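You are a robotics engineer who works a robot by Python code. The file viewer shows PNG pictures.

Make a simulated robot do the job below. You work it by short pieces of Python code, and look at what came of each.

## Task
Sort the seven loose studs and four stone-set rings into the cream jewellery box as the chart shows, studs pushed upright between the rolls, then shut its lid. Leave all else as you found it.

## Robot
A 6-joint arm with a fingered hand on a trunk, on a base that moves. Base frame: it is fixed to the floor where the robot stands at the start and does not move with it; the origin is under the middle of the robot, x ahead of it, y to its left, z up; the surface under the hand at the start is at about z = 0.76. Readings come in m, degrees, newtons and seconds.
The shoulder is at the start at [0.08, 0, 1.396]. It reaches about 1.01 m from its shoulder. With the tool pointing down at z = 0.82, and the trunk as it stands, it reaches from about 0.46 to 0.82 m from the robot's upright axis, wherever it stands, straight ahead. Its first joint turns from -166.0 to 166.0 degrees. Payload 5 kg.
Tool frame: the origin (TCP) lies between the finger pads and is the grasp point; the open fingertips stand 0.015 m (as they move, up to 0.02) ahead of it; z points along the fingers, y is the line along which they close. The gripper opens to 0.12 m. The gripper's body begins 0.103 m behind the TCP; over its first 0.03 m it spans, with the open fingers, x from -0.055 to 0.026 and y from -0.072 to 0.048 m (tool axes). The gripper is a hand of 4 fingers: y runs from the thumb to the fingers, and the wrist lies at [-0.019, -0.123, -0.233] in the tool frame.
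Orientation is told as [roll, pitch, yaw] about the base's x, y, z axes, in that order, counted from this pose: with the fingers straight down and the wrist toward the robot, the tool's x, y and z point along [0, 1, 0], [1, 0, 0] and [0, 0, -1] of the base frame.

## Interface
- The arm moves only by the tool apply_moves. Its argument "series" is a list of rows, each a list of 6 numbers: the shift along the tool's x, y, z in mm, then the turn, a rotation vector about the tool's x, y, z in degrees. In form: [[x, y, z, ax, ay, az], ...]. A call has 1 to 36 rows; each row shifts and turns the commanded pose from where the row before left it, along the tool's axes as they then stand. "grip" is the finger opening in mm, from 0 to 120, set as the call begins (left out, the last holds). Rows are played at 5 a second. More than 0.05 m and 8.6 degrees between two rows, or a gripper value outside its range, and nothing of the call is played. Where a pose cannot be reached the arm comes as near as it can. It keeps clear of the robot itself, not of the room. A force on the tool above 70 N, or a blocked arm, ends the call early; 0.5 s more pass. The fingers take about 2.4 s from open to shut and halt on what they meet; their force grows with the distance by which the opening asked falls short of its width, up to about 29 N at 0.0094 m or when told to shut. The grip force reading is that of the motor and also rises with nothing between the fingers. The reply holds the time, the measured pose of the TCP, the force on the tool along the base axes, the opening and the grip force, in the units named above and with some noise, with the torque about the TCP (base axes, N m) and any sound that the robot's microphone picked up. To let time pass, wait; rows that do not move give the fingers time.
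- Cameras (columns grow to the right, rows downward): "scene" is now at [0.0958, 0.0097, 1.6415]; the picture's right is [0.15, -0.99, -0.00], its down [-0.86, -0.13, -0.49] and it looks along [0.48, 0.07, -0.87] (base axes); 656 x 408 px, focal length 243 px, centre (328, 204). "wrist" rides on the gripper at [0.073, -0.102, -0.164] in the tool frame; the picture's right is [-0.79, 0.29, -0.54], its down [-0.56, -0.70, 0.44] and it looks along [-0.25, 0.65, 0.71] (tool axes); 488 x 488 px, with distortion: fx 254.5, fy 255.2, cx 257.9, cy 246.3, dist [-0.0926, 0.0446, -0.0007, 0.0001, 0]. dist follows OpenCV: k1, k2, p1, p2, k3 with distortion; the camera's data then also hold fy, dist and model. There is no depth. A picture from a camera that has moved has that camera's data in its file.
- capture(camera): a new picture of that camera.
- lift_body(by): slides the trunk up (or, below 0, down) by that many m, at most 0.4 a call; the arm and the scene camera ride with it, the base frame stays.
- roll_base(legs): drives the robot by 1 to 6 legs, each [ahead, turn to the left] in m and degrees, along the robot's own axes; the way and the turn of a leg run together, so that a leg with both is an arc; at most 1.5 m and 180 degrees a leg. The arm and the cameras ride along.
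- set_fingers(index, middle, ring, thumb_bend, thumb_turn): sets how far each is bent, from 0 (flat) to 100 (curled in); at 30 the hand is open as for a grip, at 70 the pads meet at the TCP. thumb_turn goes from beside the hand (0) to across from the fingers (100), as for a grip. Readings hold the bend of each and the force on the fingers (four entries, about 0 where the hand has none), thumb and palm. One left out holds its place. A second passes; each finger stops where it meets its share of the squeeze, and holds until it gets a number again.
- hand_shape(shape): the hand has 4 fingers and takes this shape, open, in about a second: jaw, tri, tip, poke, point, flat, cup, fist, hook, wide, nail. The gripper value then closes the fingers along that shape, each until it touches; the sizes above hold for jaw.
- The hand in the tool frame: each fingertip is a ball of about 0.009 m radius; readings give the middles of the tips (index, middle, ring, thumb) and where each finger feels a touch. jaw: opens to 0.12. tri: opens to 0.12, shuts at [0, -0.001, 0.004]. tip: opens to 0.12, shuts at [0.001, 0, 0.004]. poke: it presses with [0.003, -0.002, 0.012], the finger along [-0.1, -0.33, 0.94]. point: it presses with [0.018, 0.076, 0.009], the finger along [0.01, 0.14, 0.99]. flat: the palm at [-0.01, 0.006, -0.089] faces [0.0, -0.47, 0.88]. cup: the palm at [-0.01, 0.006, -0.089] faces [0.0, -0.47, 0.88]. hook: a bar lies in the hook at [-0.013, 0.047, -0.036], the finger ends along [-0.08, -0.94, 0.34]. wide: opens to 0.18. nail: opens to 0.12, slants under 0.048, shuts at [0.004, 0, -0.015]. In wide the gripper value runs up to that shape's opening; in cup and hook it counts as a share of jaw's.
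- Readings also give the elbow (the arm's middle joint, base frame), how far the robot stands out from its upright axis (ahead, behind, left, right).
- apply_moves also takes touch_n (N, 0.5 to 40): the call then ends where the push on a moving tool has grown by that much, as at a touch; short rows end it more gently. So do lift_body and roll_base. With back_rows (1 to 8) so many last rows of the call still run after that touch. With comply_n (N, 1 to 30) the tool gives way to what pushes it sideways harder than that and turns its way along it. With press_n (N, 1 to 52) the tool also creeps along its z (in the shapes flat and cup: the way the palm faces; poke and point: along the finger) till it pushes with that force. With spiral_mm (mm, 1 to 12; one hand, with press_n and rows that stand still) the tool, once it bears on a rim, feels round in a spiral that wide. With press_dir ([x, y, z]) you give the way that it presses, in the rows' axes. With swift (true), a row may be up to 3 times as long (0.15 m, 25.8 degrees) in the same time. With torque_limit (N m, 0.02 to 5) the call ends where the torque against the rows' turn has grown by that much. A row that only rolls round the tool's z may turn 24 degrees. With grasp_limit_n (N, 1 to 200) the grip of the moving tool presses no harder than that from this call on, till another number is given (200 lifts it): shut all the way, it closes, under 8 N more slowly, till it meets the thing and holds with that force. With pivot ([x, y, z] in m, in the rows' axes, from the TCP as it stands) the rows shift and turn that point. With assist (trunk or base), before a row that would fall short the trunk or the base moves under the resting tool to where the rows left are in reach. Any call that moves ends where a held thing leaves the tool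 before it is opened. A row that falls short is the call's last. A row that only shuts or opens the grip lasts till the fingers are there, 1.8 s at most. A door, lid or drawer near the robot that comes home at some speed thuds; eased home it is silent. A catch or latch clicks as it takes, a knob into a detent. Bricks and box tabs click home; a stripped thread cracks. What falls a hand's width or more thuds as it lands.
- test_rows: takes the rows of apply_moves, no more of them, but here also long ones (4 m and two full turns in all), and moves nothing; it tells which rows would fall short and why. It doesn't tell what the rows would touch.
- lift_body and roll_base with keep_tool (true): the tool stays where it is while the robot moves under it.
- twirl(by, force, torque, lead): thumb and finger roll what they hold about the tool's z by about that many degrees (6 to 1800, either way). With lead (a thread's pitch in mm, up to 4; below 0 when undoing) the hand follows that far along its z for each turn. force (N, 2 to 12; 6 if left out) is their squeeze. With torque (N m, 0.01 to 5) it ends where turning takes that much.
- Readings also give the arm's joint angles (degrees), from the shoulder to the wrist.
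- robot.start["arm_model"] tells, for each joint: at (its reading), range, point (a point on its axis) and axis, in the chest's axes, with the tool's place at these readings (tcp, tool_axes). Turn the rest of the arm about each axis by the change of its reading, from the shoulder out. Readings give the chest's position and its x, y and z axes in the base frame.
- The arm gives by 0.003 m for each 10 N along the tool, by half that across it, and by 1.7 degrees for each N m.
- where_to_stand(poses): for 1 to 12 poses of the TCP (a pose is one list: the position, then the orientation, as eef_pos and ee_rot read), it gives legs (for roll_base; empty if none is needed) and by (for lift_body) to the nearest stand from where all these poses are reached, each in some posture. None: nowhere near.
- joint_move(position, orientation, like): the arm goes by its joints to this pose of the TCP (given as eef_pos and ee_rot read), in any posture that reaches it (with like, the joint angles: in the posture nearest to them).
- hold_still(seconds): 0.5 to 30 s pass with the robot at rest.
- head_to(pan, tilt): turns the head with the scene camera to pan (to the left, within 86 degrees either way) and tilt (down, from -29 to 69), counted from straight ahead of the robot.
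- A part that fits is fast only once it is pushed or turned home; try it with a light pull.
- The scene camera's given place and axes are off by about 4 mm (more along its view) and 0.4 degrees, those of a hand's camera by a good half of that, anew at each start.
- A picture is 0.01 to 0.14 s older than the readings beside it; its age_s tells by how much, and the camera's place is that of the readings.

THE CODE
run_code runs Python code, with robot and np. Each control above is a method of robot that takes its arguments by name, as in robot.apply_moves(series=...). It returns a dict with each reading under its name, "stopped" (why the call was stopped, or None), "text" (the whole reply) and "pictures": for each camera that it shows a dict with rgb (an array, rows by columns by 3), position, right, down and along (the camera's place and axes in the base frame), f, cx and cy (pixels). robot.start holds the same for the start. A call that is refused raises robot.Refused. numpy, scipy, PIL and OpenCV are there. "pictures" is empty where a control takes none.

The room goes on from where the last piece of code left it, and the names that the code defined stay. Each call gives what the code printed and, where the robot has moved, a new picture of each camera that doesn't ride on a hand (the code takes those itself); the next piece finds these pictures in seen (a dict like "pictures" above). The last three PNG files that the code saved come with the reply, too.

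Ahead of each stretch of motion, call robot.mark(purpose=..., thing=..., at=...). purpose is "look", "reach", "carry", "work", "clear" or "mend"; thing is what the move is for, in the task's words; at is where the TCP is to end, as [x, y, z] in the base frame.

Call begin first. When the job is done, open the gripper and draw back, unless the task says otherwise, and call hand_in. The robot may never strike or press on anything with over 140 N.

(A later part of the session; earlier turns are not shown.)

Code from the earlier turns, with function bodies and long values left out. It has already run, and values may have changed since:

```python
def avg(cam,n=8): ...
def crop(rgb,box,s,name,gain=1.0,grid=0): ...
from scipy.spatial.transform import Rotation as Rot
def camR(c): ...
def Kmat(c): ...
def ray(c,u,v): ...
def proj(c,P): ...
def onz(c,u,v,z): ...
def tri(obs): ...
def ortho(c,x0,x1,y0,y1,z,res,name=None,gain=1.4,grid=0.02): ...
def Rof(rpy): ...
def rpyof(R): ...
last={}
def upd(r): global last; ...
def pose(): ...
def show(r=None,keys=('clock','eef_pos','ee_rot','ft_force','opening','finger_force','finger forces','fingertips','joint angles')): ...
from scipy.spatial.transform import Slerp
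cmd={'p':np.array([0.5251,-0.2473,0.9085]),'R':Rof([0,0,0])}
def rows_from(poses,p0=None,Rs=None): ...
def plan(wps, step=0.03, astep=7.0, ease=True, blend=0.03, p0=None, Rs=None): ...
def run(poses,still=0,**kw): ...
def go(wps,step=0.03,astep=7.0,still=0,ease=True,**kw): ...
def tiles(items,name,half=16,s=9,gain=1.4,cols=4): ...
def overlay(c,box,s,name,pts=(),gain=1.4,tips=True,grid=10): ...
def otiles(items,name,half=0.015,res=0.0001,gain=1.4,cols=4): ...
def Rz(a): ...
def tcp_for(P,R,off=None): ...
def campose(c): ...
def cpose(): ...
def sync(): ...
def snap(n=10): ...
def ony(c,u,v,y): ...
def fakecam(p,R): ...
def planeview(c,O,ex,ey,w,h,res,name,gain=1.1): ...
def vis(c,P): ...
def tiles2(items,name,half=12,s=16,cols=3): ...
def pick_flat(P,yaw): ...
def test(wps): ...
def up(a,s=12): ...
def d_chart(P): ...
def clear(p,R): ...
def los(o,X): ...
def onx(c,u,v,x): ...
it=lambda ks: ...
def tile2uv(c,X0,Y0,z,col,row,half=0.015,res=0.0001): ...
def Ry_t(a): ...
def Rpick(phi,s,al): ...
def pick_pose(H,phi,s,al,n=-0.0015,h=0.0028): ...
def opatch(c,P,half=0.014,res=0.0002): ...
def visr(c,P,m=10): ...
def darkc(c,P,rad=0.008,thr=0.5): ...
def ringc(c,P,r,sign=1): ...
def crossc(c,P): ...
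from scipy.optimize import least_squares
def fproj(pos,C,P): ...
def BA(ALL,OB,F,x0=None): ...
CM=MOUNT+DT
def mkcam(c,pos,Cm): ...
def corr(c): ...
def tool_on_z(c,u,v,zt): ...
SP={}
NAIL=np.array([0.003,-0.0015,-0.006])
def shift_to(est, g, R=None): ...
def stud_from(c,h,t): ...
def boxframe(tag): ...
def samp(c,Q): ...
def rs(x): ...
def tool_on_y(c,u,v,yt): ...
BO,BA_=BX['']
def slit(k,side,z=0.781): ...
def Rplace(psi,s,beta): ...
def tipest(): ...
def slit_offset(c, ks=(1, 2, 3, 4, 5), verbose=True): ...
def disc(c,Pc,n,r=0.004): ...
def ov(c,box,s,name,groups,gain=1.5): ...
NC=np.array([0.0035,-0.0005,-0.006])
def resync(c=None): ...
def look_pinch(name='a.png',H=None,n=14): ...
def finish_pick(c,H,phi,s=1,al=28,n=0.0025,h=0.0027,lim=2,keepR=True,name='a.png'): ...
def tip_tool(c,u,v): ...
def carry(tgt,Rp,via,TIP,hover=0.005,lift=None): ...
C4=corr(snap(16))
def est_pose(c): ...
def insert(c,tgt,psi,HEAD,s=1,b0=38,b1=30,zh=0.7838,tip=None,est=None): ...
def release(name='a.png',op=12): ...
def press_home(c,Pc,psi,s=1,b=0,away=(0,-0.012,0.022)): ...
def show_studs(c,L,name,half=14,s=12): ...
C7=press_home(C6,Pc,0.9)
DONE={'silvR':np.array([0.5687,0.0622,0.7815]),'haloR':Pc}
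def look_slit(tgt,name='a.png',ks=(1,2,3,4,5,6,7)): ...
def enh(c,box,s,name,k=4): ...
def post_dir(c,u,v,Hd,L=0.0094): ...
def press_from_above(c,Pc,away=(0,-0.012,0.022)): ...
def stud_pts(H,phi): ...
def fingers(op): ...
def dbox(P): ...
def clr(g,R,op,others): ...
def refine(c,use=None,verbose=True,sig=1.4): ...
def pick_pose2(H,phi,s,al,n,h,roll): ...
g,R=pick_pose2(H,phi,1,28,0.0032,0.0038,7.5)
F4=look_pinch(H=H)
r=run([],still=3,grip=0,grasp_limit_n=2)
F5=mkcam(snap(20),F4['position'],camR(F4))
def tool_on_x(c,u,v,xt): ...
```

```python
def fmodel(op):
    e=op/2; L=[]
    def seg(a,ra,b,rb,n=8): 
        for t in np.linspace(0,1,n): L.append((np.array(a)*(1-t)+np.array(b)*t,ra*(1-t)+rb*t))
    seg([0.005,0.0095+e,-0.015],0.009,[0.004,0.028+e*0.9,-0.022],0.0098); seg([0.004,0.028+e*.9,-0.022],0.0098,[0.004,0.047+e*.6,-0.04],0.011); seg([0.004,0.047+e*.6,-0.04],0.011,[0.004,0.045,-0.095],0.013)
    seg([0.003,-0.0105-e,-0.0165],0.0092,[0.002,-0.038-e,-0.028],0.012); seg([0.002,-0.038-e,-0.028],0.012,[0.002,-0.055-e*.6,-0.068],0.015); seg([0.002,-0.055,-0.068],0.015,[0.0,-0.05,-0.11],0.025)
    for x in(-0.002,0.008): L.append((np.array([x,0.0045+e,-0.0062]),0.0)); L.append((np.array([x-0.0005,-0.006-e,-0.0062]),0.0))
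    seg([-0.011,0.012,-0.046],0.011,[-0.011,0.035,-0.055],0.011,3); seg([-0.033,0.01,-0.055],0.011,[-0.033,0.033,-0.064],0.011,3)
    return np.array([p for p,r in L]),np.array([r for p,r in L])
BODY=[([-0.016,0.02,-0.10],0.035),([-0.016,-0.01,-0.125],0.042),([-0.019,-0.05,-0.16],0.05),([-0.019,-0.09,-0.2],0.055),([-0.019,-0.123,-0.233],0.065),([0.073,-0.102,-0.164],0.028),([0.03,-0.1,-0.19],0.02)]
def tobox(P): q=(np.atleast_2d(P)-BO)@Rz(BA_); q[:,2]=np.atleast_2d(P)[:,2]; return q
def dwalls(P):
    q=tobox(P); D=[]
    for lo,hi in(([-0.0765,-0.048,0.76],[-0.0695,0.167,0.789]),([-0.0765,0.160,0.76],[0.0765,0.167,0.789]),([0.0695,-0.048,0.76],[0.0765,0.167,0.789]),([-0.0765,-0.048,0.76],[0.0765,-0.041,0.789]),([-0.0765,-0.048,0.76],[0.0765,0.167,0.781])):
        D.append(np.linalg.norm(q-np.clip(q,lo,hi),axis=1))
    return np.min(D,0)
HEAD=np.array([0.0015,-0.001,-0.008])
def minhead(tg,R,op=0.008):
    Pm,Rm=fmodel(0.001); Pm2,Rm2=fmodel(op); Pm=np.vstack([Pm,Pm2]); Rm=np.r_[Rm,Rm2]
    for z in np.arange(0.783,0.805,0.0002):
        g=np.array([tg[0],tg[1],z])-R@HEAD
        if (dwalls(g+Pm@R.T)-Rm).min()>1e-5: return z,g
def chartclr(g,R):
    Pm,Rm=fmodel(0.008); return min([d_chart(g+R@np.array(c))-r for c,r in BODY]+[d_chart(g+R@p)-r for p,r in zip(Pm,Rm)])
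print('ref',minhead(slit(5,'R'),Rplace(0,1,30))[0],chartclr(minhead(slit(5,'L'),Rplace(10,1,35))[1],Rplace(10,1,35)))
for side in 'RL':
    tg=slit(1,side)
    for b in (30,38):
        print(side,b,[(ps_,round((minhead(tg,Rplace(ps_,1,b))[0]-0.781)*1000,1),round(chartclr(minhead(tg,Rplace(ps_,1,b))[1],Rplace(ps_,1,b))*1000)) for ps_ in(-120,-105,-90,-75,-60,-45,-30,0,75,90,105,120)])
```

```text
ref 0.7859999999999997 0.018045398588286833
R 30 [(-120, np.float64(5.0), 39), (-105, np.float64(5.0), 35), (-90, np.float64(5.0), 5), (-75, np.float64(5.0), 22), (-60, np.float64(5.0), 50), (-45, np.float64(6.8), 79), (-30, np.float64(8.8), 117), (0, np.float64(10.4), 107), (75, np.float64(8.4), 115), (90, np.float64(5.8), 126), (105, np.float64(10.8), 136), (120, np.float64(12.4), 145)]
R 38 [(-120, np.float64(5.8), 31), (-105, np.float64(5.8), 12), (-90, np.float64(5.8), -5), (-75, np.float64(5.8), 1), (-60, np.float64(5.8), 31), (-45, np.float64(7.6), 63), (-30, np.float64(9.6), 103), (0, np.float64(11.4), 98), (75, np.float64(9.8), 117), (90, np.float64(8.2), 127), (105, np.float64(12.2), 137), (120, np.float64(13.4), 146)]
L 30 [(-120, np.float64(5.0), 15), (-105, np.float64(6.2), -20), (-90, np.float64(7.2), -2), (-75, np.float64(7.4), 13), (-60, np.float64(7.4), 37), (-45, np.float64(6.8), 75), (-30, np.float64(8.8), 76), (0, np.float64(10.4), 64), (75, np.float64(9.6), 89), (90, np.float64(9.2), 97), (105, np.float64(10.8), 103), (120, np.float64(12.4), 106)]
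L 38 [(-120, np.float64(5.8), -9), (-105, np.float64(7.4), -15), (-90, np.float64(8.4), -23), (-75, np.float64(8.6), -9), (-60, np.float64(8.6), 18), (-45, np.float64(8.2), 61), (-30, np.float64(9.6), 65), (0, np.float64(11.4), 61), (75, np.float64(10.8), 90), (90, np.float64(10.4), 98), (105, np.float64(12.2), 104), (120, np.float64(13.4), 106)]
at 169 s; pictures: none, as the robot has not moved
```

```python
for dy in(0,0.003,0.006,0.009):
    tg=slit(1,'L')-[0,dy,0]
    print(dy,[(b,ps_,round(float(minhead(tg,Rplace(ps_,1,b))[0]-0.781)*1000,1),round(chartclr(minhead(tg,Rplace(ps_,1,b))[1],Rplace(ps_,1,b))*1000)) for b in(26,30) for ps_ in(-62,-56,-50)])
tp_,dv=post_dir(F5,248.7,293,np.array([0.0015,-0.0008,-0.008]),0.0094)[0]; print(tp_,dv,np.degrees(np.arctan2(dv[0],dv[2])),tip_tool(F5,248.7,293))
tgt=slit(1,'L')-[0,0.006,0]; Rp=Rplace(-56,1,30); TIP=tp_; g=tgt-Rp@TIP
via=[([0.54,-0.03,0.835],Rof([0,0,-85])@Ry_t(4))]
print(test([(cmd['p']+[0,0,0.035],cmd['R'])]+via+[(g+[0,0,0.028],Rp),(g-[0,0,0.005],Rp)]))
print(min(chartclr(p,Rr) for p,Rr in plan([(cmd['p']+[0,0,0.035],cmd['R'])]+via+[(g+[0,0,0.028],Rp),(g,Rp)])))
```

```text
0 [(26, -62, 6.8, 43), (26, -56, 6.6, 56), (26, -50, 6.4, 70), (30, -62, 7.4, 32), (30, -56, 7.2, 46), (30, -50, 7.0, 61)]
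0.003 [(26, -62, 6.0, 42), (26, -56, 5.6, 55), (26, -50, 5.8, 70), (30, -62, 6.6, 32), (30, -56, 6.4, 45), (30, -50, 6.2, 61)]
0.006 [(26, -62, 5.2, 42), (26, -56, 4.8, 55), (26, -50, 5.8, 70), (30, -62, 5.8, 31), (30, -56, 5.6, 45), (30, -50, 6.0, 61)]
0.009 [(26, -62, 4.6, 42), (26, -56, 4.6, 55), (26, -50, 5.8, 70), (30, -62, 5.0, 31), (30, -56, 5.0, 45), (30, -50, 6.0, 61)]
[ 0.0062 -0.0005  0.0001] [0.4996 0.0277 0.8658] 29.984600519214727 [ 0.0062 -0.0006  0.    ]
every row is in reach
fingertips at the last pose, as now bent (base frame): [[0.548, 0.113, 0.788], [0.548, 0.129, 0.836], [0.534, 0.125, 0.855], [0.535, 0.13, 0.792]]
0.04725493380730225
at 169 s; pictures: scene
```

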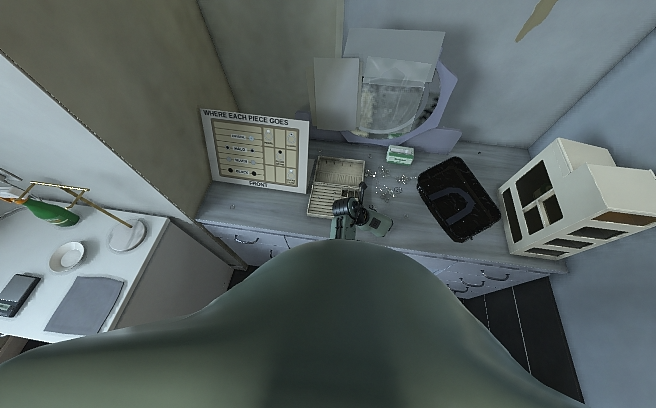

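```python
cmd['p']=F4['tp'].copy(); cmd['R']=F4['tR'].copy(); Rp=Rplace(-57,1,28)
robot.mark(purpose='carry',thing='black stud',at=list(tgt-Rp@TIP-[0,0,0.004]))
carry(tgt,Rp,via,TIP,hover=0.008); show()
F6=look_slit(tgt); F6=refine(snap(24)); print(F6['tp']+F6['tR']@TIP); enh(F6,(238,280,266,303),24,'b.png',k=3); crop(F6['rgb'],(0,0,488,488),2.4,'c.png',1.2,40)
```

```text
0.0012 [2.2, 0.0, 0.0, 0.0, 2.2, 0.0] [[0.0019, 0.0035, -0.0065], None, None, [0.0026, -0.0051, -0.0074]]
stopped: None {'clock': 173.3, 'eef_pos': [0.5302, 0.1159, 0.7885], 'ee_rot': [-28.1, -0.1, -56.9], 'ft_force': [0.1, 0.1, 0.6], 'opening': 0.0012, 'finger_force': 2.0, 'finger forces': [2.2, 0.0, 0.0, 0.0, 2.2, 0.0], 'fingertips': [[0.0051, 0.0096, -0.0142], [-0.0115, -0.0049, -0.0597], [-0.0324, -0.0079, -0.0704], [0.002, -0.0115, -0.0173]], 'joint angles': [-30.4, 22.6, 0.0, 68.7, -41.7, -111.4, 69.1]}
tip [0.5331 0.1189 0.7868] [0.5344 0.1193 0.7855] [0.5368 0.1182 0.781 ]
[(1, np.float64(-5.7)), (2, np.float64(-4.0)), (3, np.float64(-3.1)), (4, np.float64(-2.9)), (5, np.float64(-2.4)), (6, np.float64(-2.2)), (7, np.float64(-2.0))] [0.0051, 0.0096, -0.0142] [0.002, -0.0115, -0.0173]
refine [] [0. 0. 0. 0. 0. 0.] []
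[0.5331 0.1189 0.7868]
at 173 s; pictures: scene, a.png, b.png, c.png
```

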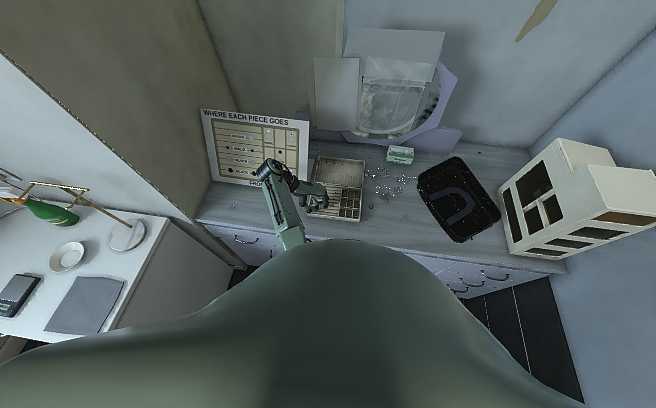

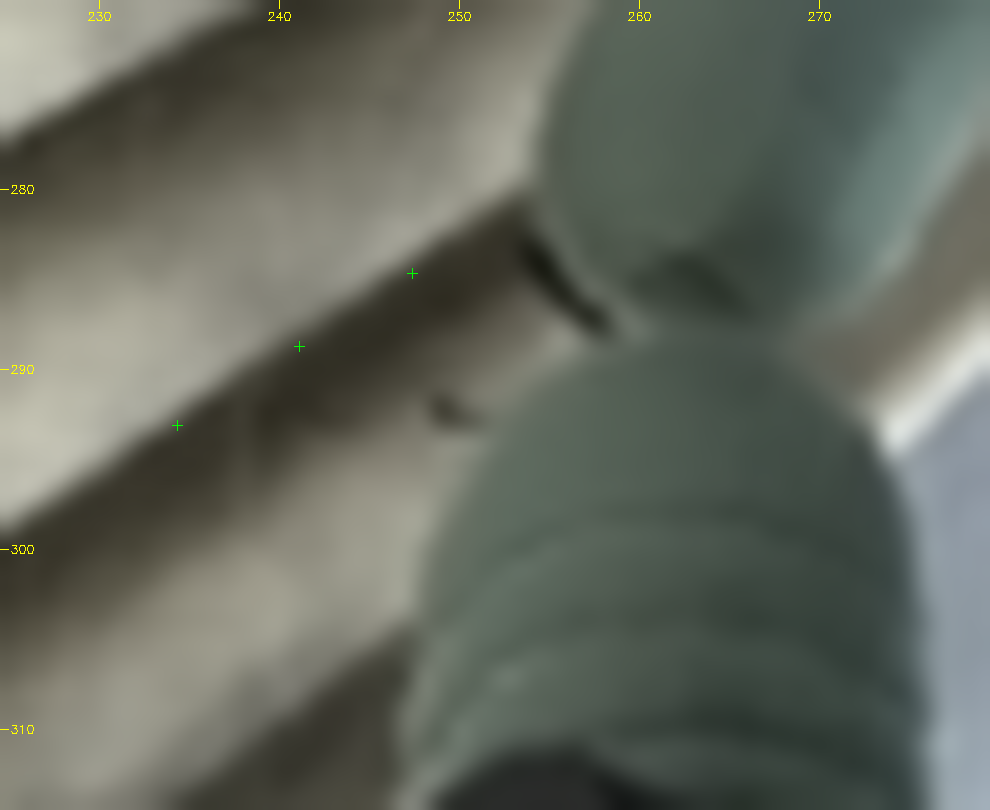

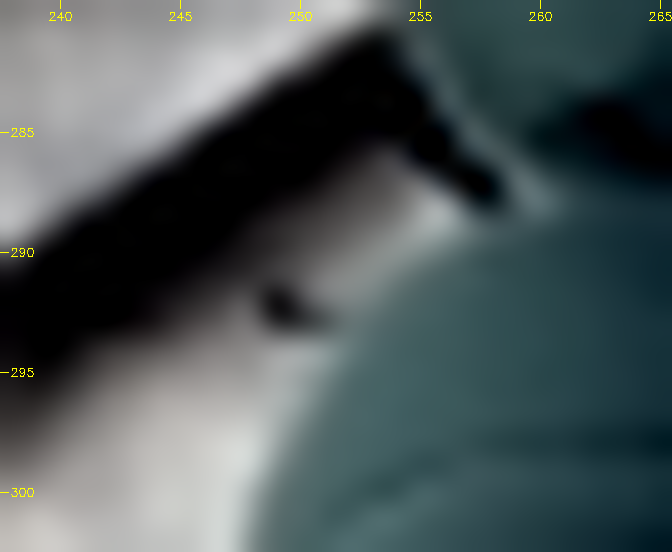

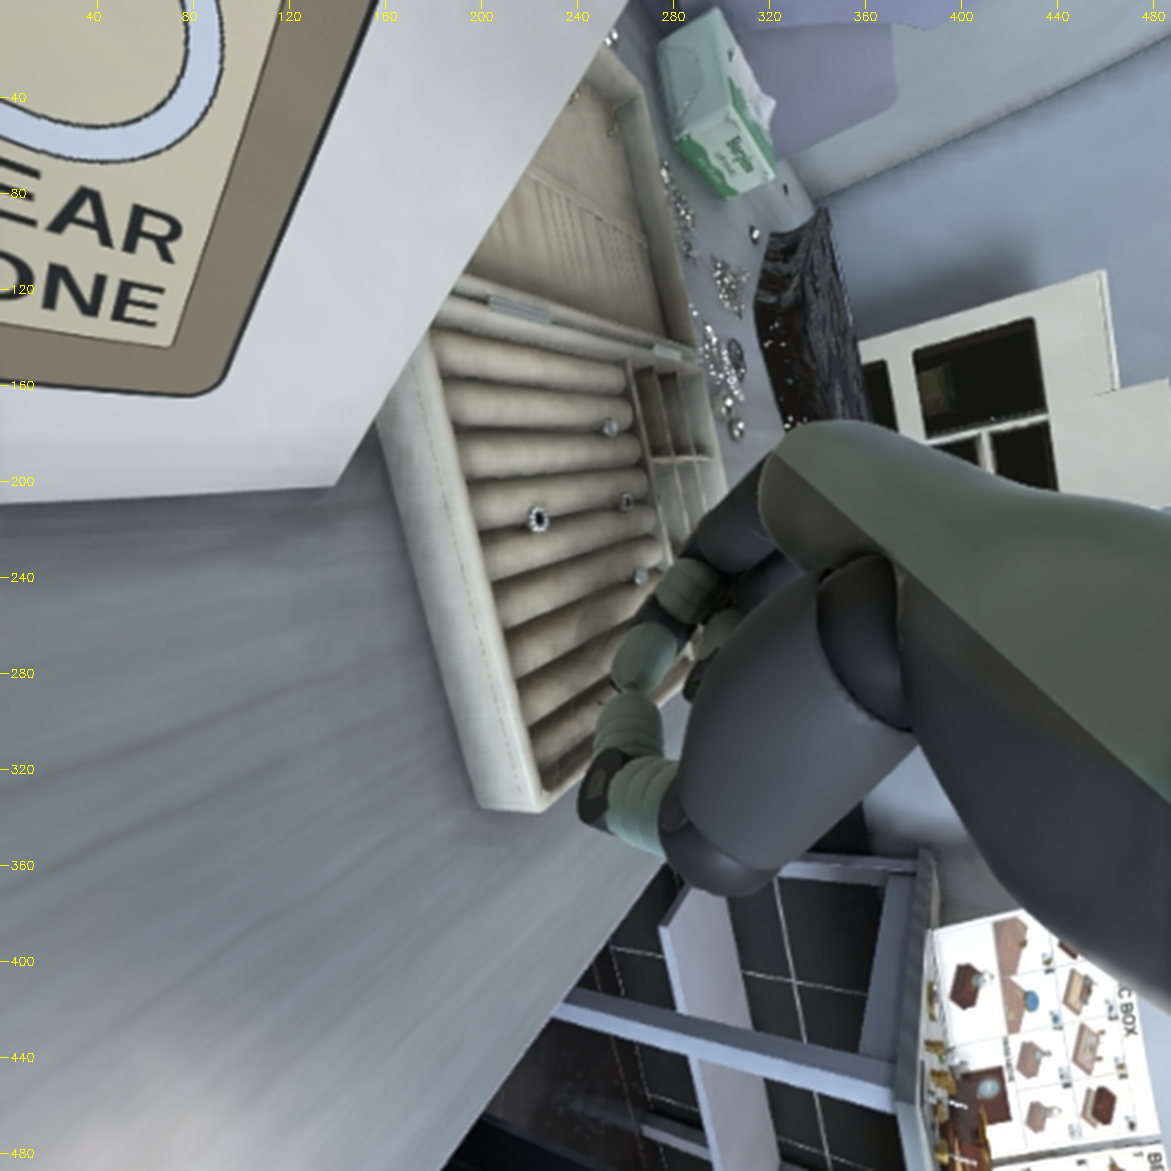

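```python
F7=corr(snap(12))
overlay(F7,(200,240,320,340),9,'a.png',tips=False,pts=[F7['tp']+F7['tR']@TIP,tgt,slit(1,'L'),slit(1,'L')+[0,0.015,0],slit(1,'L')-[0,0.02,0]],gain=1.5)
crop(F7['rgb'],(0,0,488,488),2,'b.png',1.3)
print(F7['tp']+F7['tR']@TIP, F7['tp']+F7['tR']@HEAD, est_pose(F7))
```

```text
[0.5331 0.1189 0.7868] [0.5326 0.1191 0.7962] [0.5296 0.1157 0.7892]
at 173 s; pictures: a.png, b.png
```

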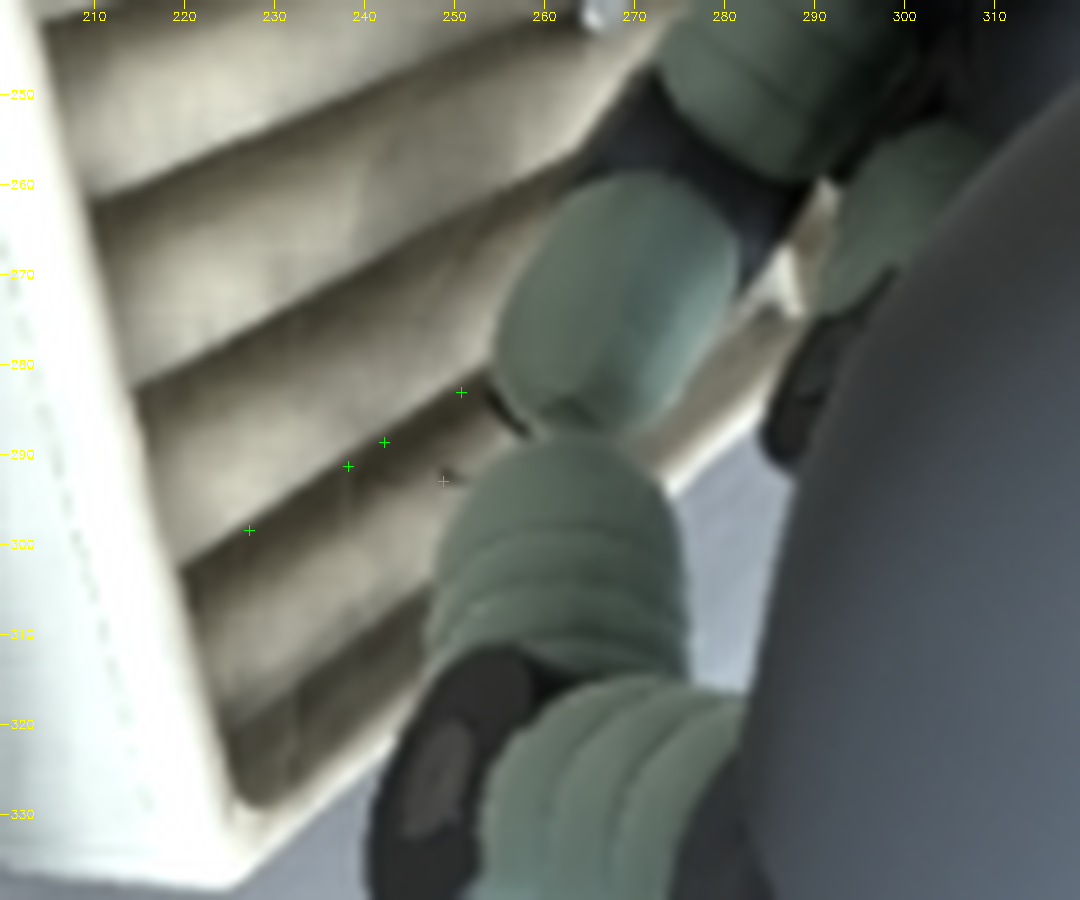

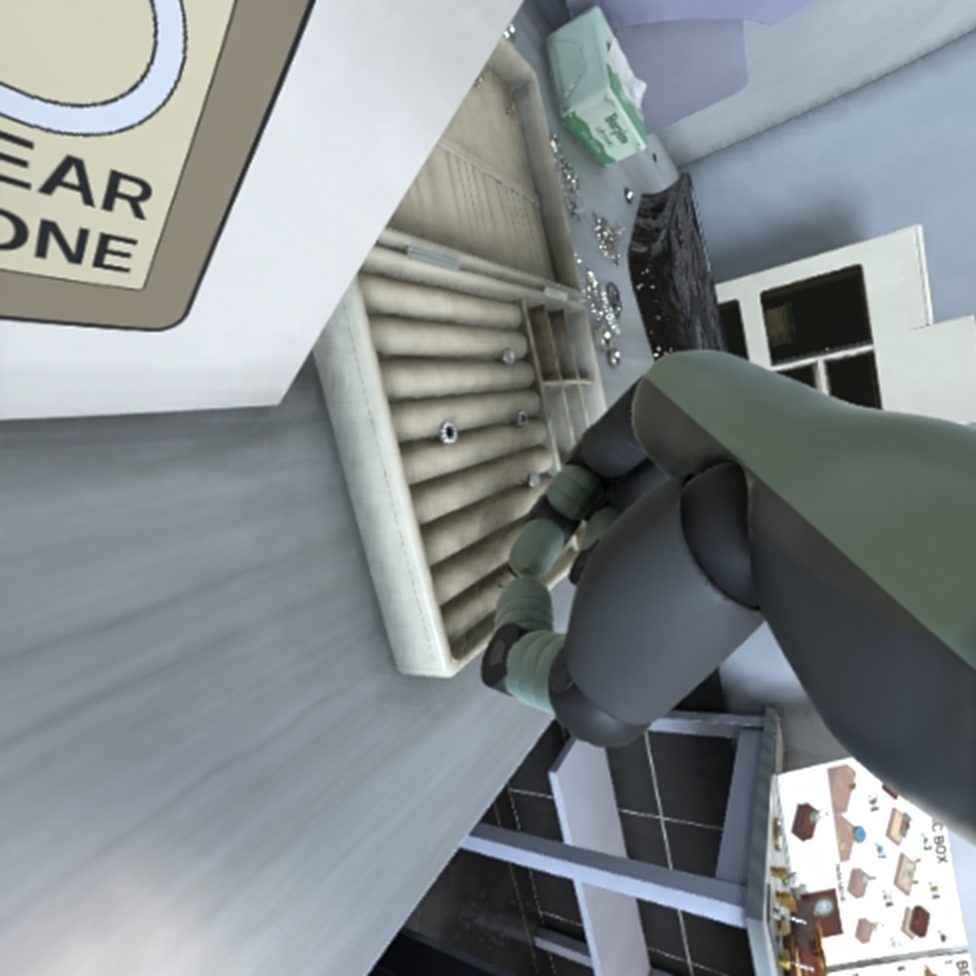

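```python
show_studs(F7,list(DONE.values()),'a.png',half=12,s=10)
def frombox(q): 
    q=np.array(q,float); p=BO+Rz(BA_)@np.array([q[0],q[1],0]); p[2]=q[2]; return p
out=[frombox([-0.0765,y,0.789]) for y in np.arange(0.05,0.1671,0.005)]+[frombox([x,0.167,0.789]) for x in np.arange(-0.0765,0.0765,0.005)]
inn=[frombox([-0.0695,y,0.789]) for y in np.arange(0.05,0.1601,0.005)]+[frombox([x,0.160,0.789]) for x in np.arange(-0.0695,0.0695,0.005)]
bot=[frombox([x,0.167,0.7605]) for x in np.arange(-0.0765,0.0765,0.005)]
sl=[frombox([(k-4.5)*0.01545,y,0.779]) for k in range(1,9) for y in np.arange(0.06,0.16,0.01)]
ov(F7,(150,130,300,350),5,'b.png',[((0,255,0),out),((255,0,0),inn),((0,0,255),bot),((255,255,0),sl)],1.2)
print(F7['position'])
```

```text
[0.5906 0.2814 0.9007]
at 173 s; pictures: a.png, b.png
```

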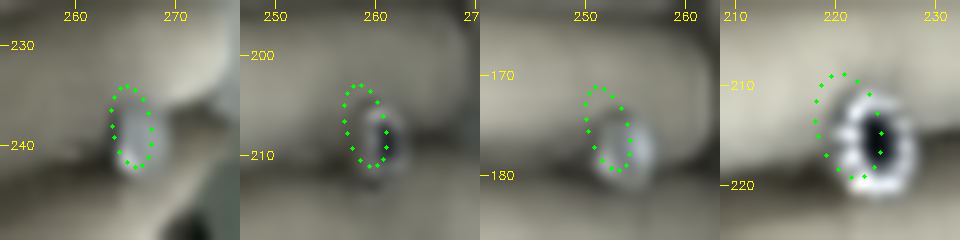

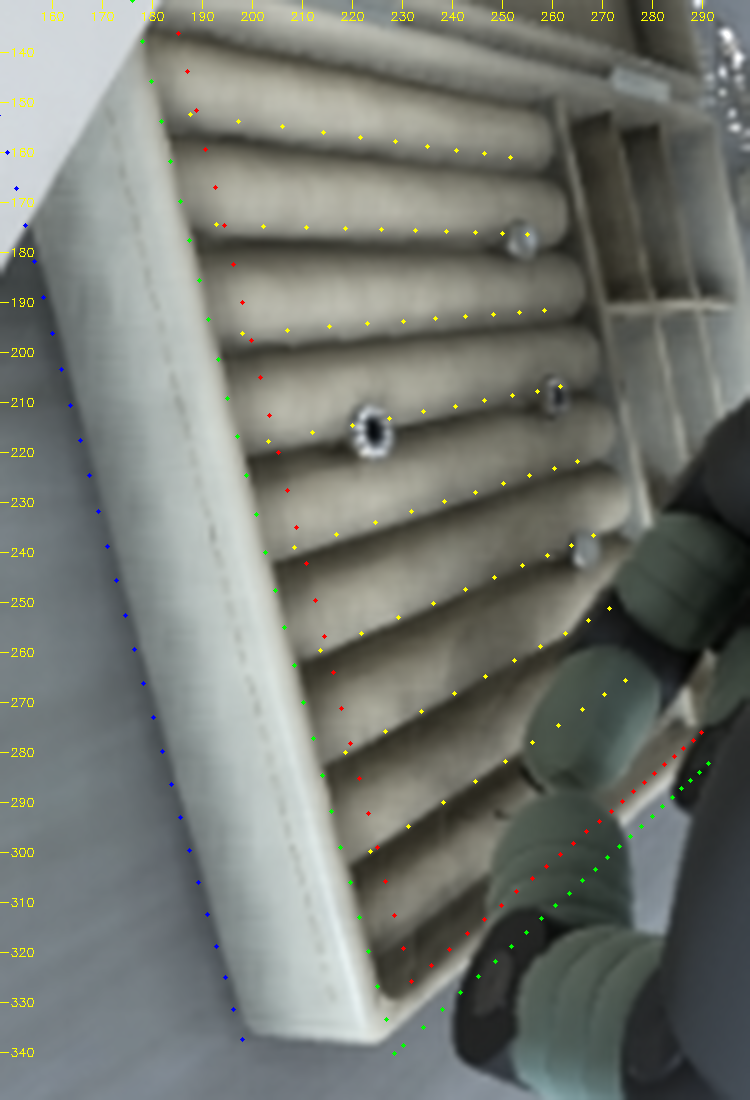

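```python
def refine_obs(c,O,sig=1.6,verbose=True):
    def res(x):
        Rn=Rot.from_rotvec(x[3:],degrees=True).as_matrix()
        return np.r_[np.concatenate([(fproj(c['position']+x[:3]/1000,Rn@camR(c),Pp)[0]-np.array(uv))/0.4 for Pp,uv in O]),x/np.array([sig,sig,sig*0.7,.1,.1,.1])]
    s=least_squares(res,np.zeros(6),loss='soft_l1',f_scale=1.5); x=s.x
    if verbose: print('refine',x.round(2),(s.fun[:-6]*0.4).round(1))
    return mkcam(c['raw'],c['position']+x[:3]/1000,Rot.from_rotvec(x[3:],degrees=True).as_matrix()@camR(c))
F7r=refine_obs(F7,[(DONE['haloL'],(224.2,215.7)),(DONE['haloR'],(260.9,208.7)),(DONE['crys'],(253.9,177.6)),(DONE['silvR'],(266.6,239.5))])
print('tip',F7r['tp']+F7r['tR']@TIP,'head',F7r['tp']+F7r['tR']@HEAD, 'eef tip',np.array(last['eef_pos'])+Rof(last['ee_rot'])@TIP)
print(rpyof(F7r['tR']),rpyof(cmd['R']),rpyof(Rplace(-57,1,28)))
for b in (28,26,24,22): 
    print(b,minhead(tgt,Rplace(-57,1,b)), Rplace(-57,1,b)@(TIP-HEAD)*1000)
print(test([(cmd['p']+[0.002,0,-0.005],cmd['R'])]))
```

```text
refine [ 1.63  2.66  0.01 -0.01 -0.    0.04] [-0.3  0.2 -0.2 -0.   0.1 -0.3  0.6 -0.1]
tip [0.5349 0.1215 0.7869] head [0.5344 0.1217 0.7962] eef tip [0.5344 0.1193 0.7855]
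[-28.2202  -0.1178 -56.9189] [-28.   0. -57.] [-28.   0. -57.]
28 (np.float64(0.7861999999999997), array([0.5331, 0.1146, 0.7798])) [ 0.5237 -0.209  -9.3908]
26 (np.float64(0.7857999999999997), array([0.5333, 0.1147, 0.7793])) [ 0.7984 -0.0306 -9.3737]
24 (np.float64(0.7855999999999997), array([0.5335, 0.1149, 0.7789])) [ 1.0724  0.1474 -9.3452]
22 (np.float64(0.7851999999999998), array([0.5337, 0.115 , 0.7783])) [ 1.3455  0.3247 -9.3053]
every row is in reach
fingertips at the last pose, as now bent (base frame): [[0.546, 0.114, 0.795], [0.545, 0.13, 0.843], [0.53, 0.126, 0.862], [0.533, 0.132, 0.799]]
at 173 s; pictures: scene
```

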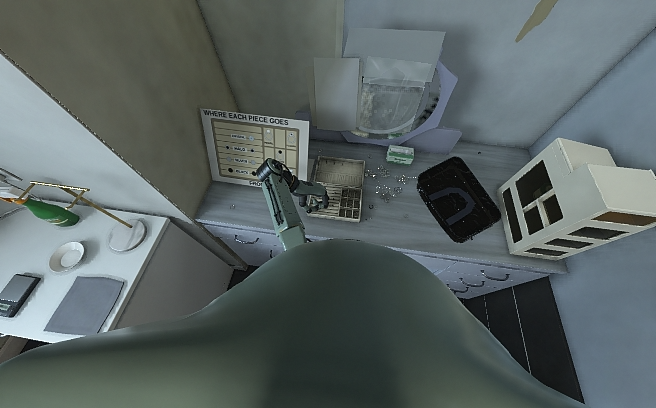

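```python
est=F7r['tp']+np.array([-0.0002,-0.0012,-0.0006])
T1=np.array([0.5364,0.1195,0.781])
robot.mark(purpose='carry',thing='black stud',at=[float(v) for v in np.array([T1[0],T1[1],0.7858])-Rplace(-57,1,27)@HEAD])
F8=insert(F7r,T1,-57,HEAD,b0=28,b1=27,zh=0.7858,est=est)
overlay(F8,(225,265,290,320),15,'a.png',tips=False,pts=[slit(1,'L')+[0,y,-0.002] for y in (-0.02,-0.01,0,0.01)],gain=1.5)
show_studs(F8,list(DONE.values()),'b.png',half=12,s=10)
show()
```

```text
[2.3, 0.0, 0.0, 0.0, 2.2, 0.1] [[0.0018, 0.0033, -0.0073], None, None, [0.0023, -0.0053, -0.0066]] [0.16, 0.02, 0.14]
head [0.5363 0.1188 0.7842] [0.5357 0.1185 0.7868]
stopped: None {'clock': 175.2, 'eef_pos': [0.5321, 0.1149, 0.7804], 'ee_rot': [-27.0, -0.2, -57.0], 'ft_force': [-0.4, -0.1, 0.0], 'opening': 0.0012, 'finger_force': 2.5, 'finger forces': [2.3, 0.0, 0.0, 0.0, 2.2, 0.1], 'fingertips': [[0.0051, 0.0096, -0.0142], [-0.0115, -0.0049, -0.0597], [-0.0324, -0.0079, -0.0704], [0.002, -0.0115, -0.0173]], 'joint angles': [-30.2, 22.5, 0.0, 67.7, -41.1, -109.6, 70.5]}
at 175 s; pictures: scene, a.png, b.png
```

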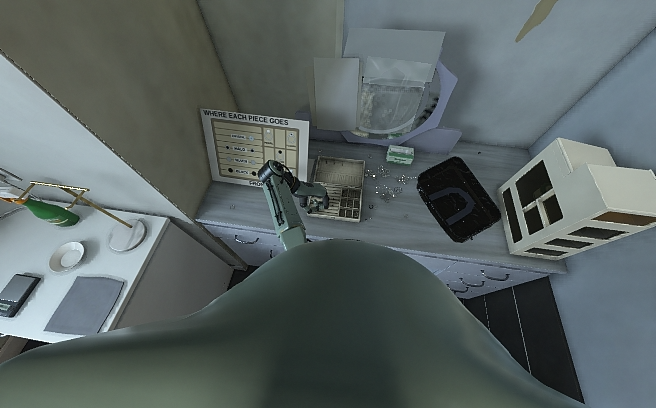

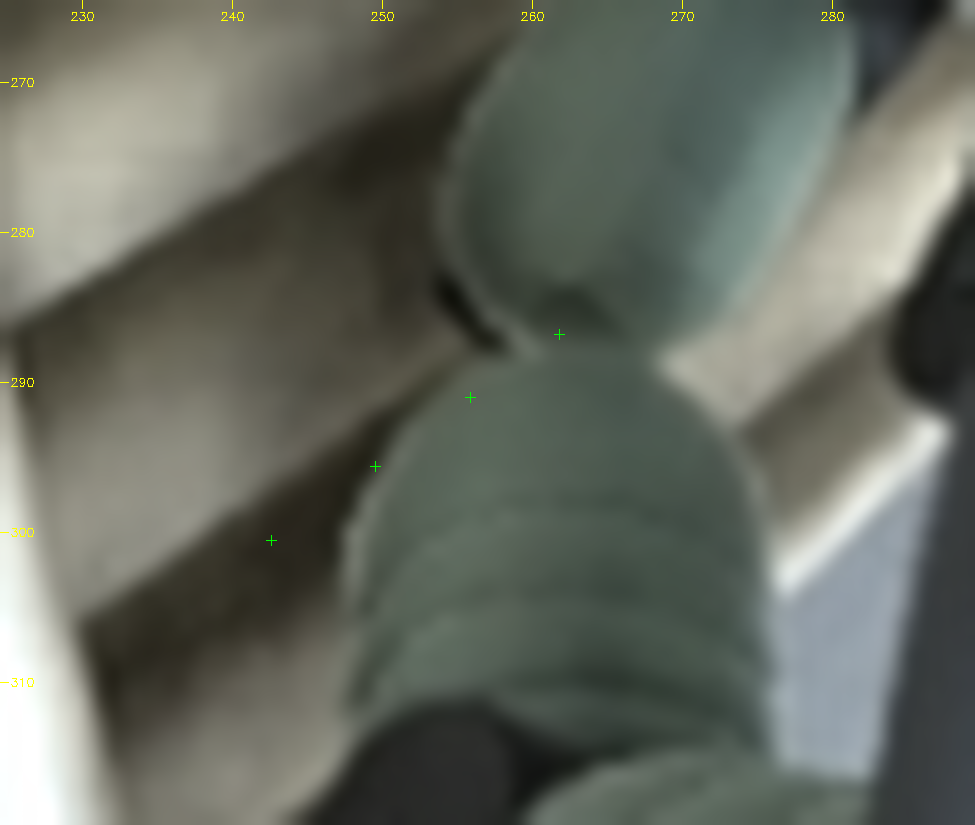

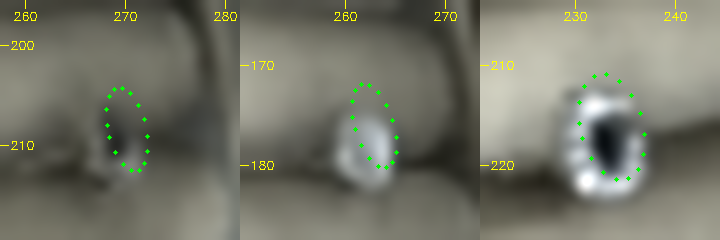

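```python
robot.mark(purpose='work',thing='black stud',at=[float(v) for v in cmd['p']-[0,0,0.0016]])
p=cmd['p'].copy(); R=cmd['R']
r=run([(p-[0,0,z],R) for z in (0.0006,0.0012,0.0018)],still=2,touch_n=1.0); print(r['finger forces'],r.get('touch'),r.get('mean force'),r['eef_pos'])
F9=corr(snap(8)); print('head',F9['tp']+F9['tR']@HEAD,np.array(last['eef_pos'])+Rof(last['ee_rot'])@HEAD)
overlay(F9,(225,265,290,320),15,'a.png',tips=False,pts=[slit(1,'L')+[0,y,-0.002] for y in (-0.02,-0.01,0,0.01)],gain=1.5)
```

```text
STOP stopped in row 2: the force on the tool changed by as much as was asked; the commanded pose now lies on the row's line, as far along as the tool got
[2.8, 0.0, 0.0, 0.0, 2.2, 0.0] [[0.0033, 0.0035, -0.0069], None, None, [0.0018, -0.0052, -0.0065]] None [0.5322, 0.115, 0.7803]
head [0.5364 0.1189 0.784 ] [0.5358 0.1186 0.7867]
at 176 s; pictures: scene, a.png
```

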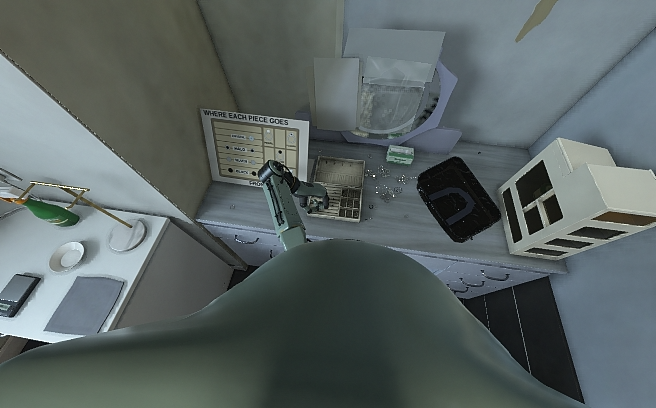

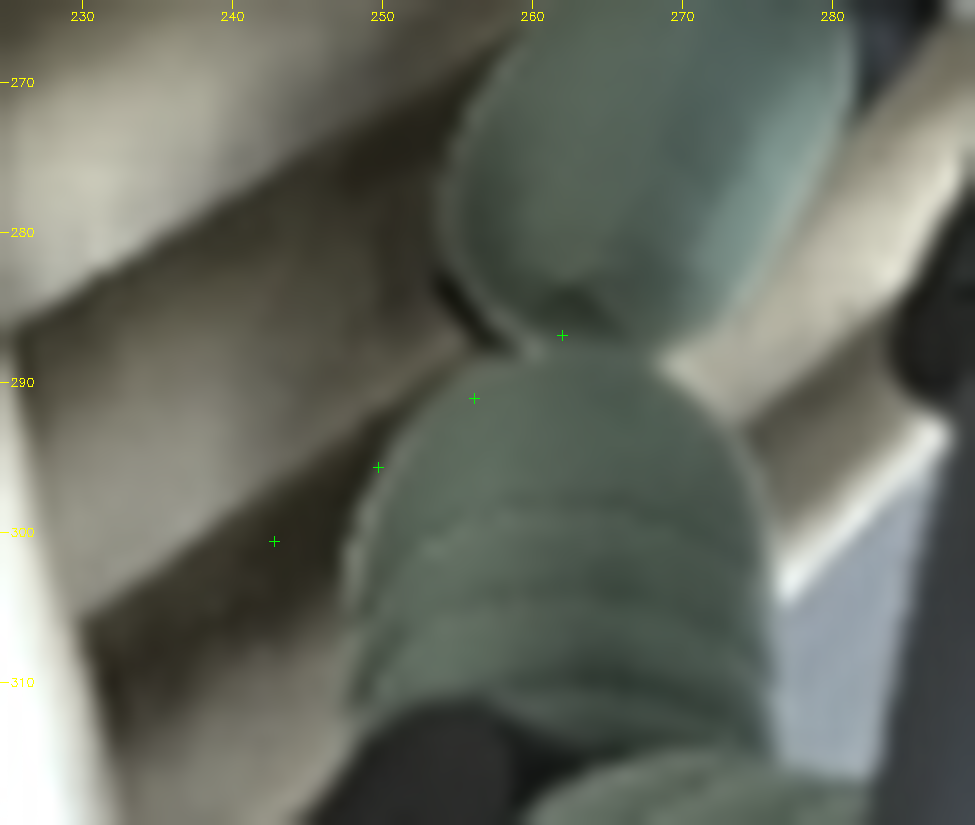

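```python
robot.mark(purpose='clear',thing='black stud',at=[float(v) for v in cmd['p']+[0,0,0.001]])
F10=release('a.png',op=10)
show()
```

```text
0.01 [0.0, 0.0, 0.0, 0.0, 0.0, 0.0]
stopped: None {'clock': 177.9, 'eef_pos': [0.5318, 0.1149, 0.7804], 'ee_rot': [-27.0, -0.2, -57.0], 'ft_force': [-1.0, 0.2, -1.0], 'opening': 0.01, 'finger_force': 0.0, 'finger forces': [0.0, 0.0, 0.0, 0.0, 0.0, 0.0], 'fingertips': [[0.0046, 0.0157, -0.0137], [-0.0104, -0.0044, -0.0561], [-0.0327, -0.0079, -0.0664], [0.002, -0.0148, -0.0162]], 'joint angles': [-30.2, 22.4, 0.0, 68.0, -41.2, -109.7, 70.4]}
at 178 s; pictures: scene, a.png
```

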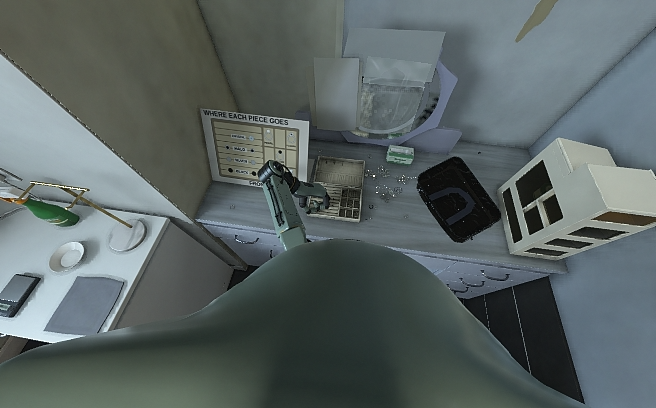

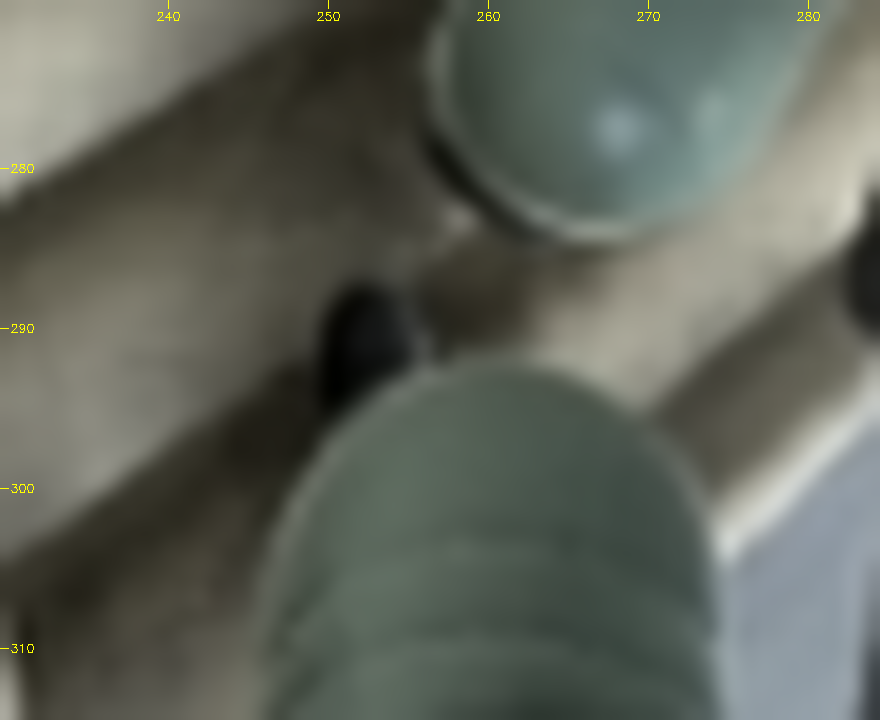

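```python
show_studs(F10,list(DONE.values()),'b.png',half=12,s=10)
print(onz(F10,252.5,291.5,0.7815),onz(F10,252.5,291.5,0.780))
Pc=np.array([0.5368,0.119,0.7815])
Pm,Rm=fmodel(0.0)
for psi in(-57,-65,-75,-85,-95):
    L=[]
    for b in(27,20,14,7,0):
        Rv=Rplace(psi,1,b); g=Pc-Rv@NC
        L.append((b,round(((dwalls(g+Pm@Rv.T)-Rm)[Rm>0]).min()*1000,1),round(chartclr(g,Rv)*1000)))
    print(psi,L)
for psi,b in((-57,10),(-65,10),(-75,10),(-75,0),(-65,0)):
    Rv=Rplace(psi,1,b); print(psi,b,test([(Pc-Rv@NC,Rv)]).split('\n')[0])
```

```text
[0.5381 0.1181 0.7815] [0.5374 0.116  0.78  ]
-57 [(27, np.float64(-1.2), 50), (20, np.float64(-0.6), 68), (14, np.float64(-0.6), 85), (7, np.float64(-1.3), 102), (0, np.float64(-1.9), 104)]
-65 [(27, np.float64(-1.2), 33), (20, np.float64(-0.6), 53), (14, np.float64(-0.1), 70), (7, np.float64(0.3), 91), (0, np.float64(-0.7), 102)]
-75 [(27, np.float64(-1.3), 19), (20, np.float64(-0.6), 40), (14, np.float64(-0.1), 57), (7, np.float64(0.3), 78), (0, np.float64(0.5), 97)]
-85 [(27, np.float64(-1.2), 13), (20, np.float64(-0.6), 33), (14, np.float64(-0.1), 51), (7, np.float64(0.3), 71), (0, np.float64(0.3), 88)]
-95 [(27, np.float64(-1.2), -2), (20, np.float64(-0.6), 19), (14, np.float64(-0.1), 37), (7, np.float64(0.3), 58), (0, np.float64(0.3), 79)]
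-57 10 every row is in reach
-65 10 every row is in reach
-75 10 every row is in reach
-75 0 every row is in reach
-65 0 every row is in reach
at 178 s; pictures: scene, b.png
```

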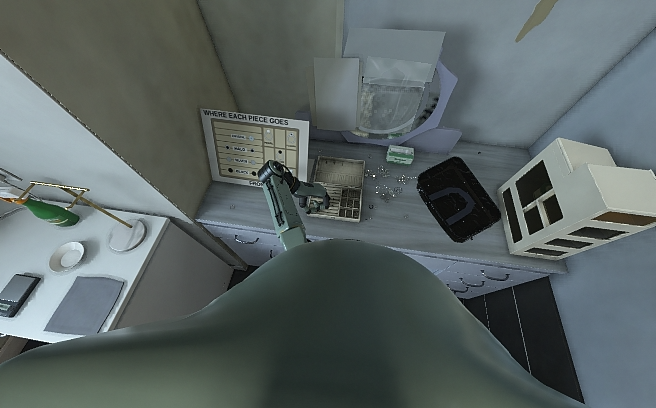

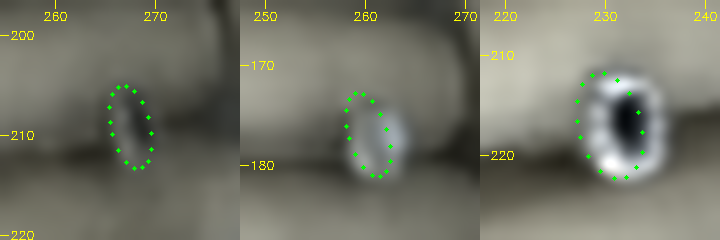

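```python
Pc=np.array([0.5372,0.1186,0.7815])
robot.mark(purpose='work',thing='black stud',at=[float(v) for v in Pc-Rplace(-75,1,3)@NC])
F11=press_home(F10,Pc,-75,1,3,away=(0.0,-0.014,0.022))
show_studs(F11,list(DONE.values())+[Pc],'a.png',half=12,s=10)
crop(F11['rgb'],(150,130,330,370),4,'b.png',1.3,10)
```

```text
STOP stopped in row 6: the force on the tool changed by as much as was asked; the commanded pose now lies on the row's line, as far along as the tool got
[0.6, 0.0, 1.9] [0.0, 0.0, 0.1, 0.1, 0.0, 0.0]
nail at [0.5385 0.1191 0.7824] [0.5375 0.1201 0.7814]
refine ['bh', 'c00', 'c01', 'c10', 'c11'] [ 0.39  0.26 -0.76  0.04 -0.   -0.  ] [-0.1  0.4 -0.1 -0.   0.  -0.2  0.1 -0.   0.  -0. ]
at 183 s; pictures: scene, a.png, b.png
```

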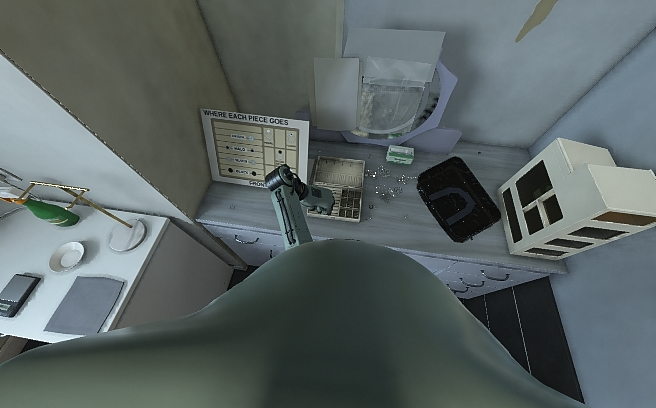

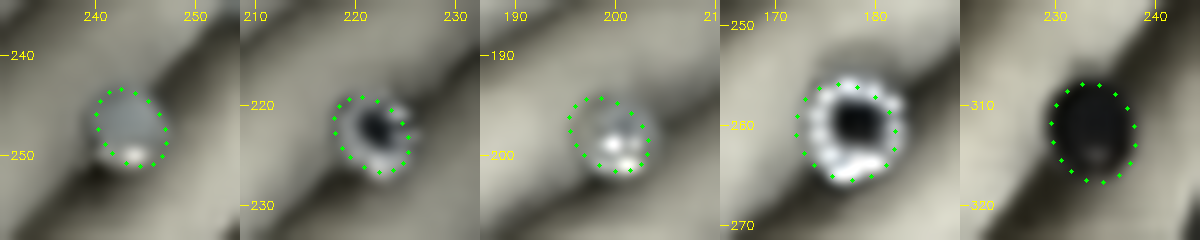

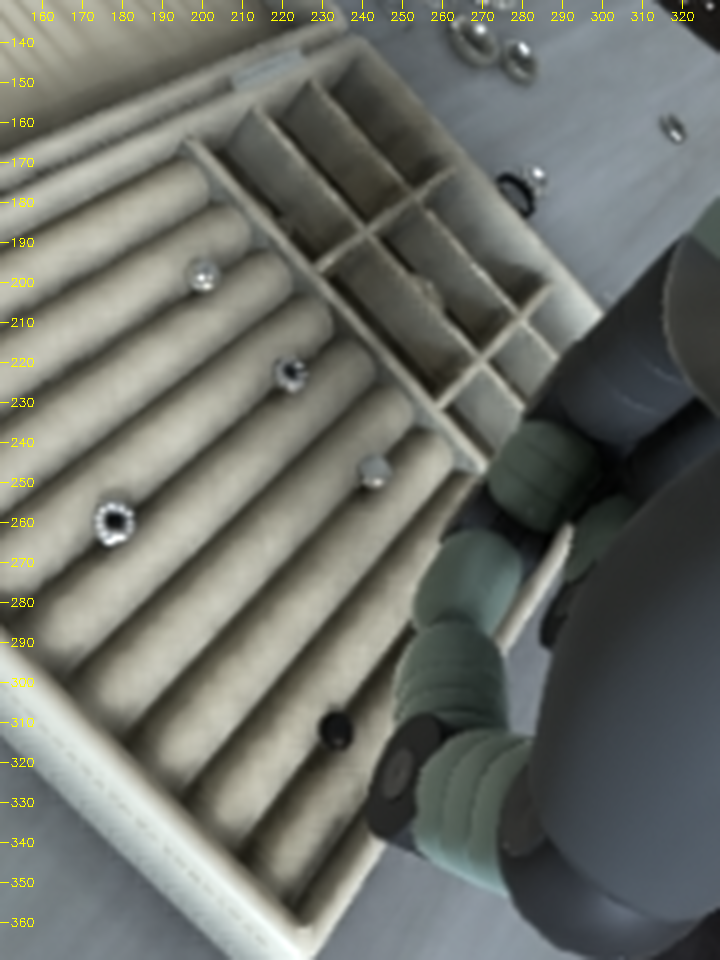

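```python
DONE['blackL']=np.array([0.5372,0.1186,0.7815])
H,phi=SP['black1']
for psi in(-15,-20,-25,-30):
    R=Rof([0,0,psi]); g=np.array([H[0],H[1],0.7612])-R@NAIL
    Pm,Rm=fmodel(0.018); Pw=g+Pm@R.T
    d=min(dbox(p)-r for p,r in zip(Pw,Rm)); S=stud_pts(*SP['silv1'])
    d2=min((np.linalg.norm(S-p,axis=1)-r).min() for p,r in zip(Pw,Rm))
    print(psi,round(d*1000,1),round(d2*1000,1))
R=Rof([0,0,-22]); g=np.array([H[0],H[1],0.7612])-R@NAIL
print(test([(g+[0,0,0.04],R),(g,R)]))
for psi in(-110,-125,-140):
    R2=Rof([0,0,psi]); print(psi,test([(g+[0,0,0.01],R),(np.array([0.52,-0.16,0.76]),R2)]).split('\n')[0])
```

```text
-15 8.1 7.3
-20 5.8 6.0
-25 3.5 4.7
-30 0.9 3.5
every row is in reach
fingertips at the last pose, as now bent (base frame): [[0.543, -0.08, 0.769], [0.527, -0.092, 0.816], [0.516, -0.111, 0.824], [0.528, -0.077, 0.771]]
-110 every row is in reach
-125 every row is in reach
-140 every row is in reach
at 183 s; pictures: scene
```

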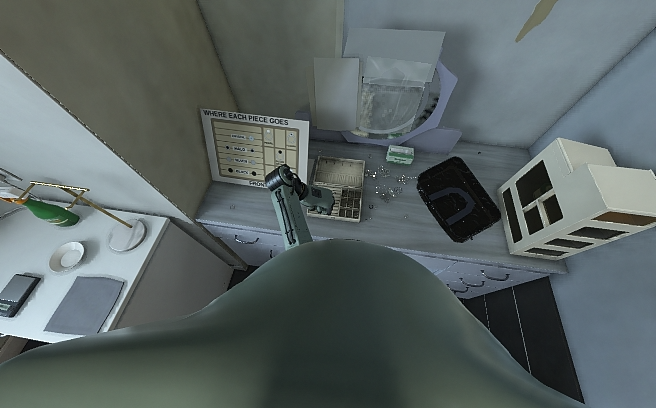

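```python
R=Rof([0,0,-23]); g=np.array([H[0],H[1],0.7612])-R@NAIL
robot.mark(purpose='reach',thing='black stud',at=[float(v) for v in g])
mid=Slerp([0,1],Rot.from_matrix(np.array([cmd['R'],R])))(0.85).as_matrix()
r=go([(g+[0,0.012,0.046],mid),(g+[0,-0.001,0.034],R),(g+[0,-0.001,0.011],R)],still=3,grip=20,grasp_limit_n=2)
show()
G1=look_pinch('a.png',H)
crop(G1['rgb'],(180,220,340,360),6,'b.png',1.5,10)
```

```text
stopped: None {'clock': 185.9, 'eef_pos': [0.5355, -0.0849, 0.7659], 'ee_rot': [-0.2, -0.5, -23.0], 'ft_force': [0.2, 0.6, -0.7], 'opening': 0.0199, 'finger_force': 0.0, 'finger forces': [0.0, 0.1, 0.1, 0.0, 0.0, 0.0], 'fingertips': [[0.0036, 0.02, -0.0141], [-0.0109, -0.0048, -0.0564], [-0.0328, -0.0077, -0.0646], [0.0031, -0.0203, -0.0152]], 'joint angles': [8.9, -6.0, 0.0, 104.4, -9.9, -62.2, 15.8]}
refine ['bh', 'c00', 'c01', 'c10', 'c11'] [ 0.01 -0.12 -0.95  0.01  0.01  0.01] [-0.1 -0.1  0.1 -0.1  0.   0.1  0.1  0.  -0.2  0.1]
nail [ 0.5354 -0.0806  0.7721] [ -0.3177  -0.338  -22.9419]
at 186 s; pictures: scene, a.png, b.png
```

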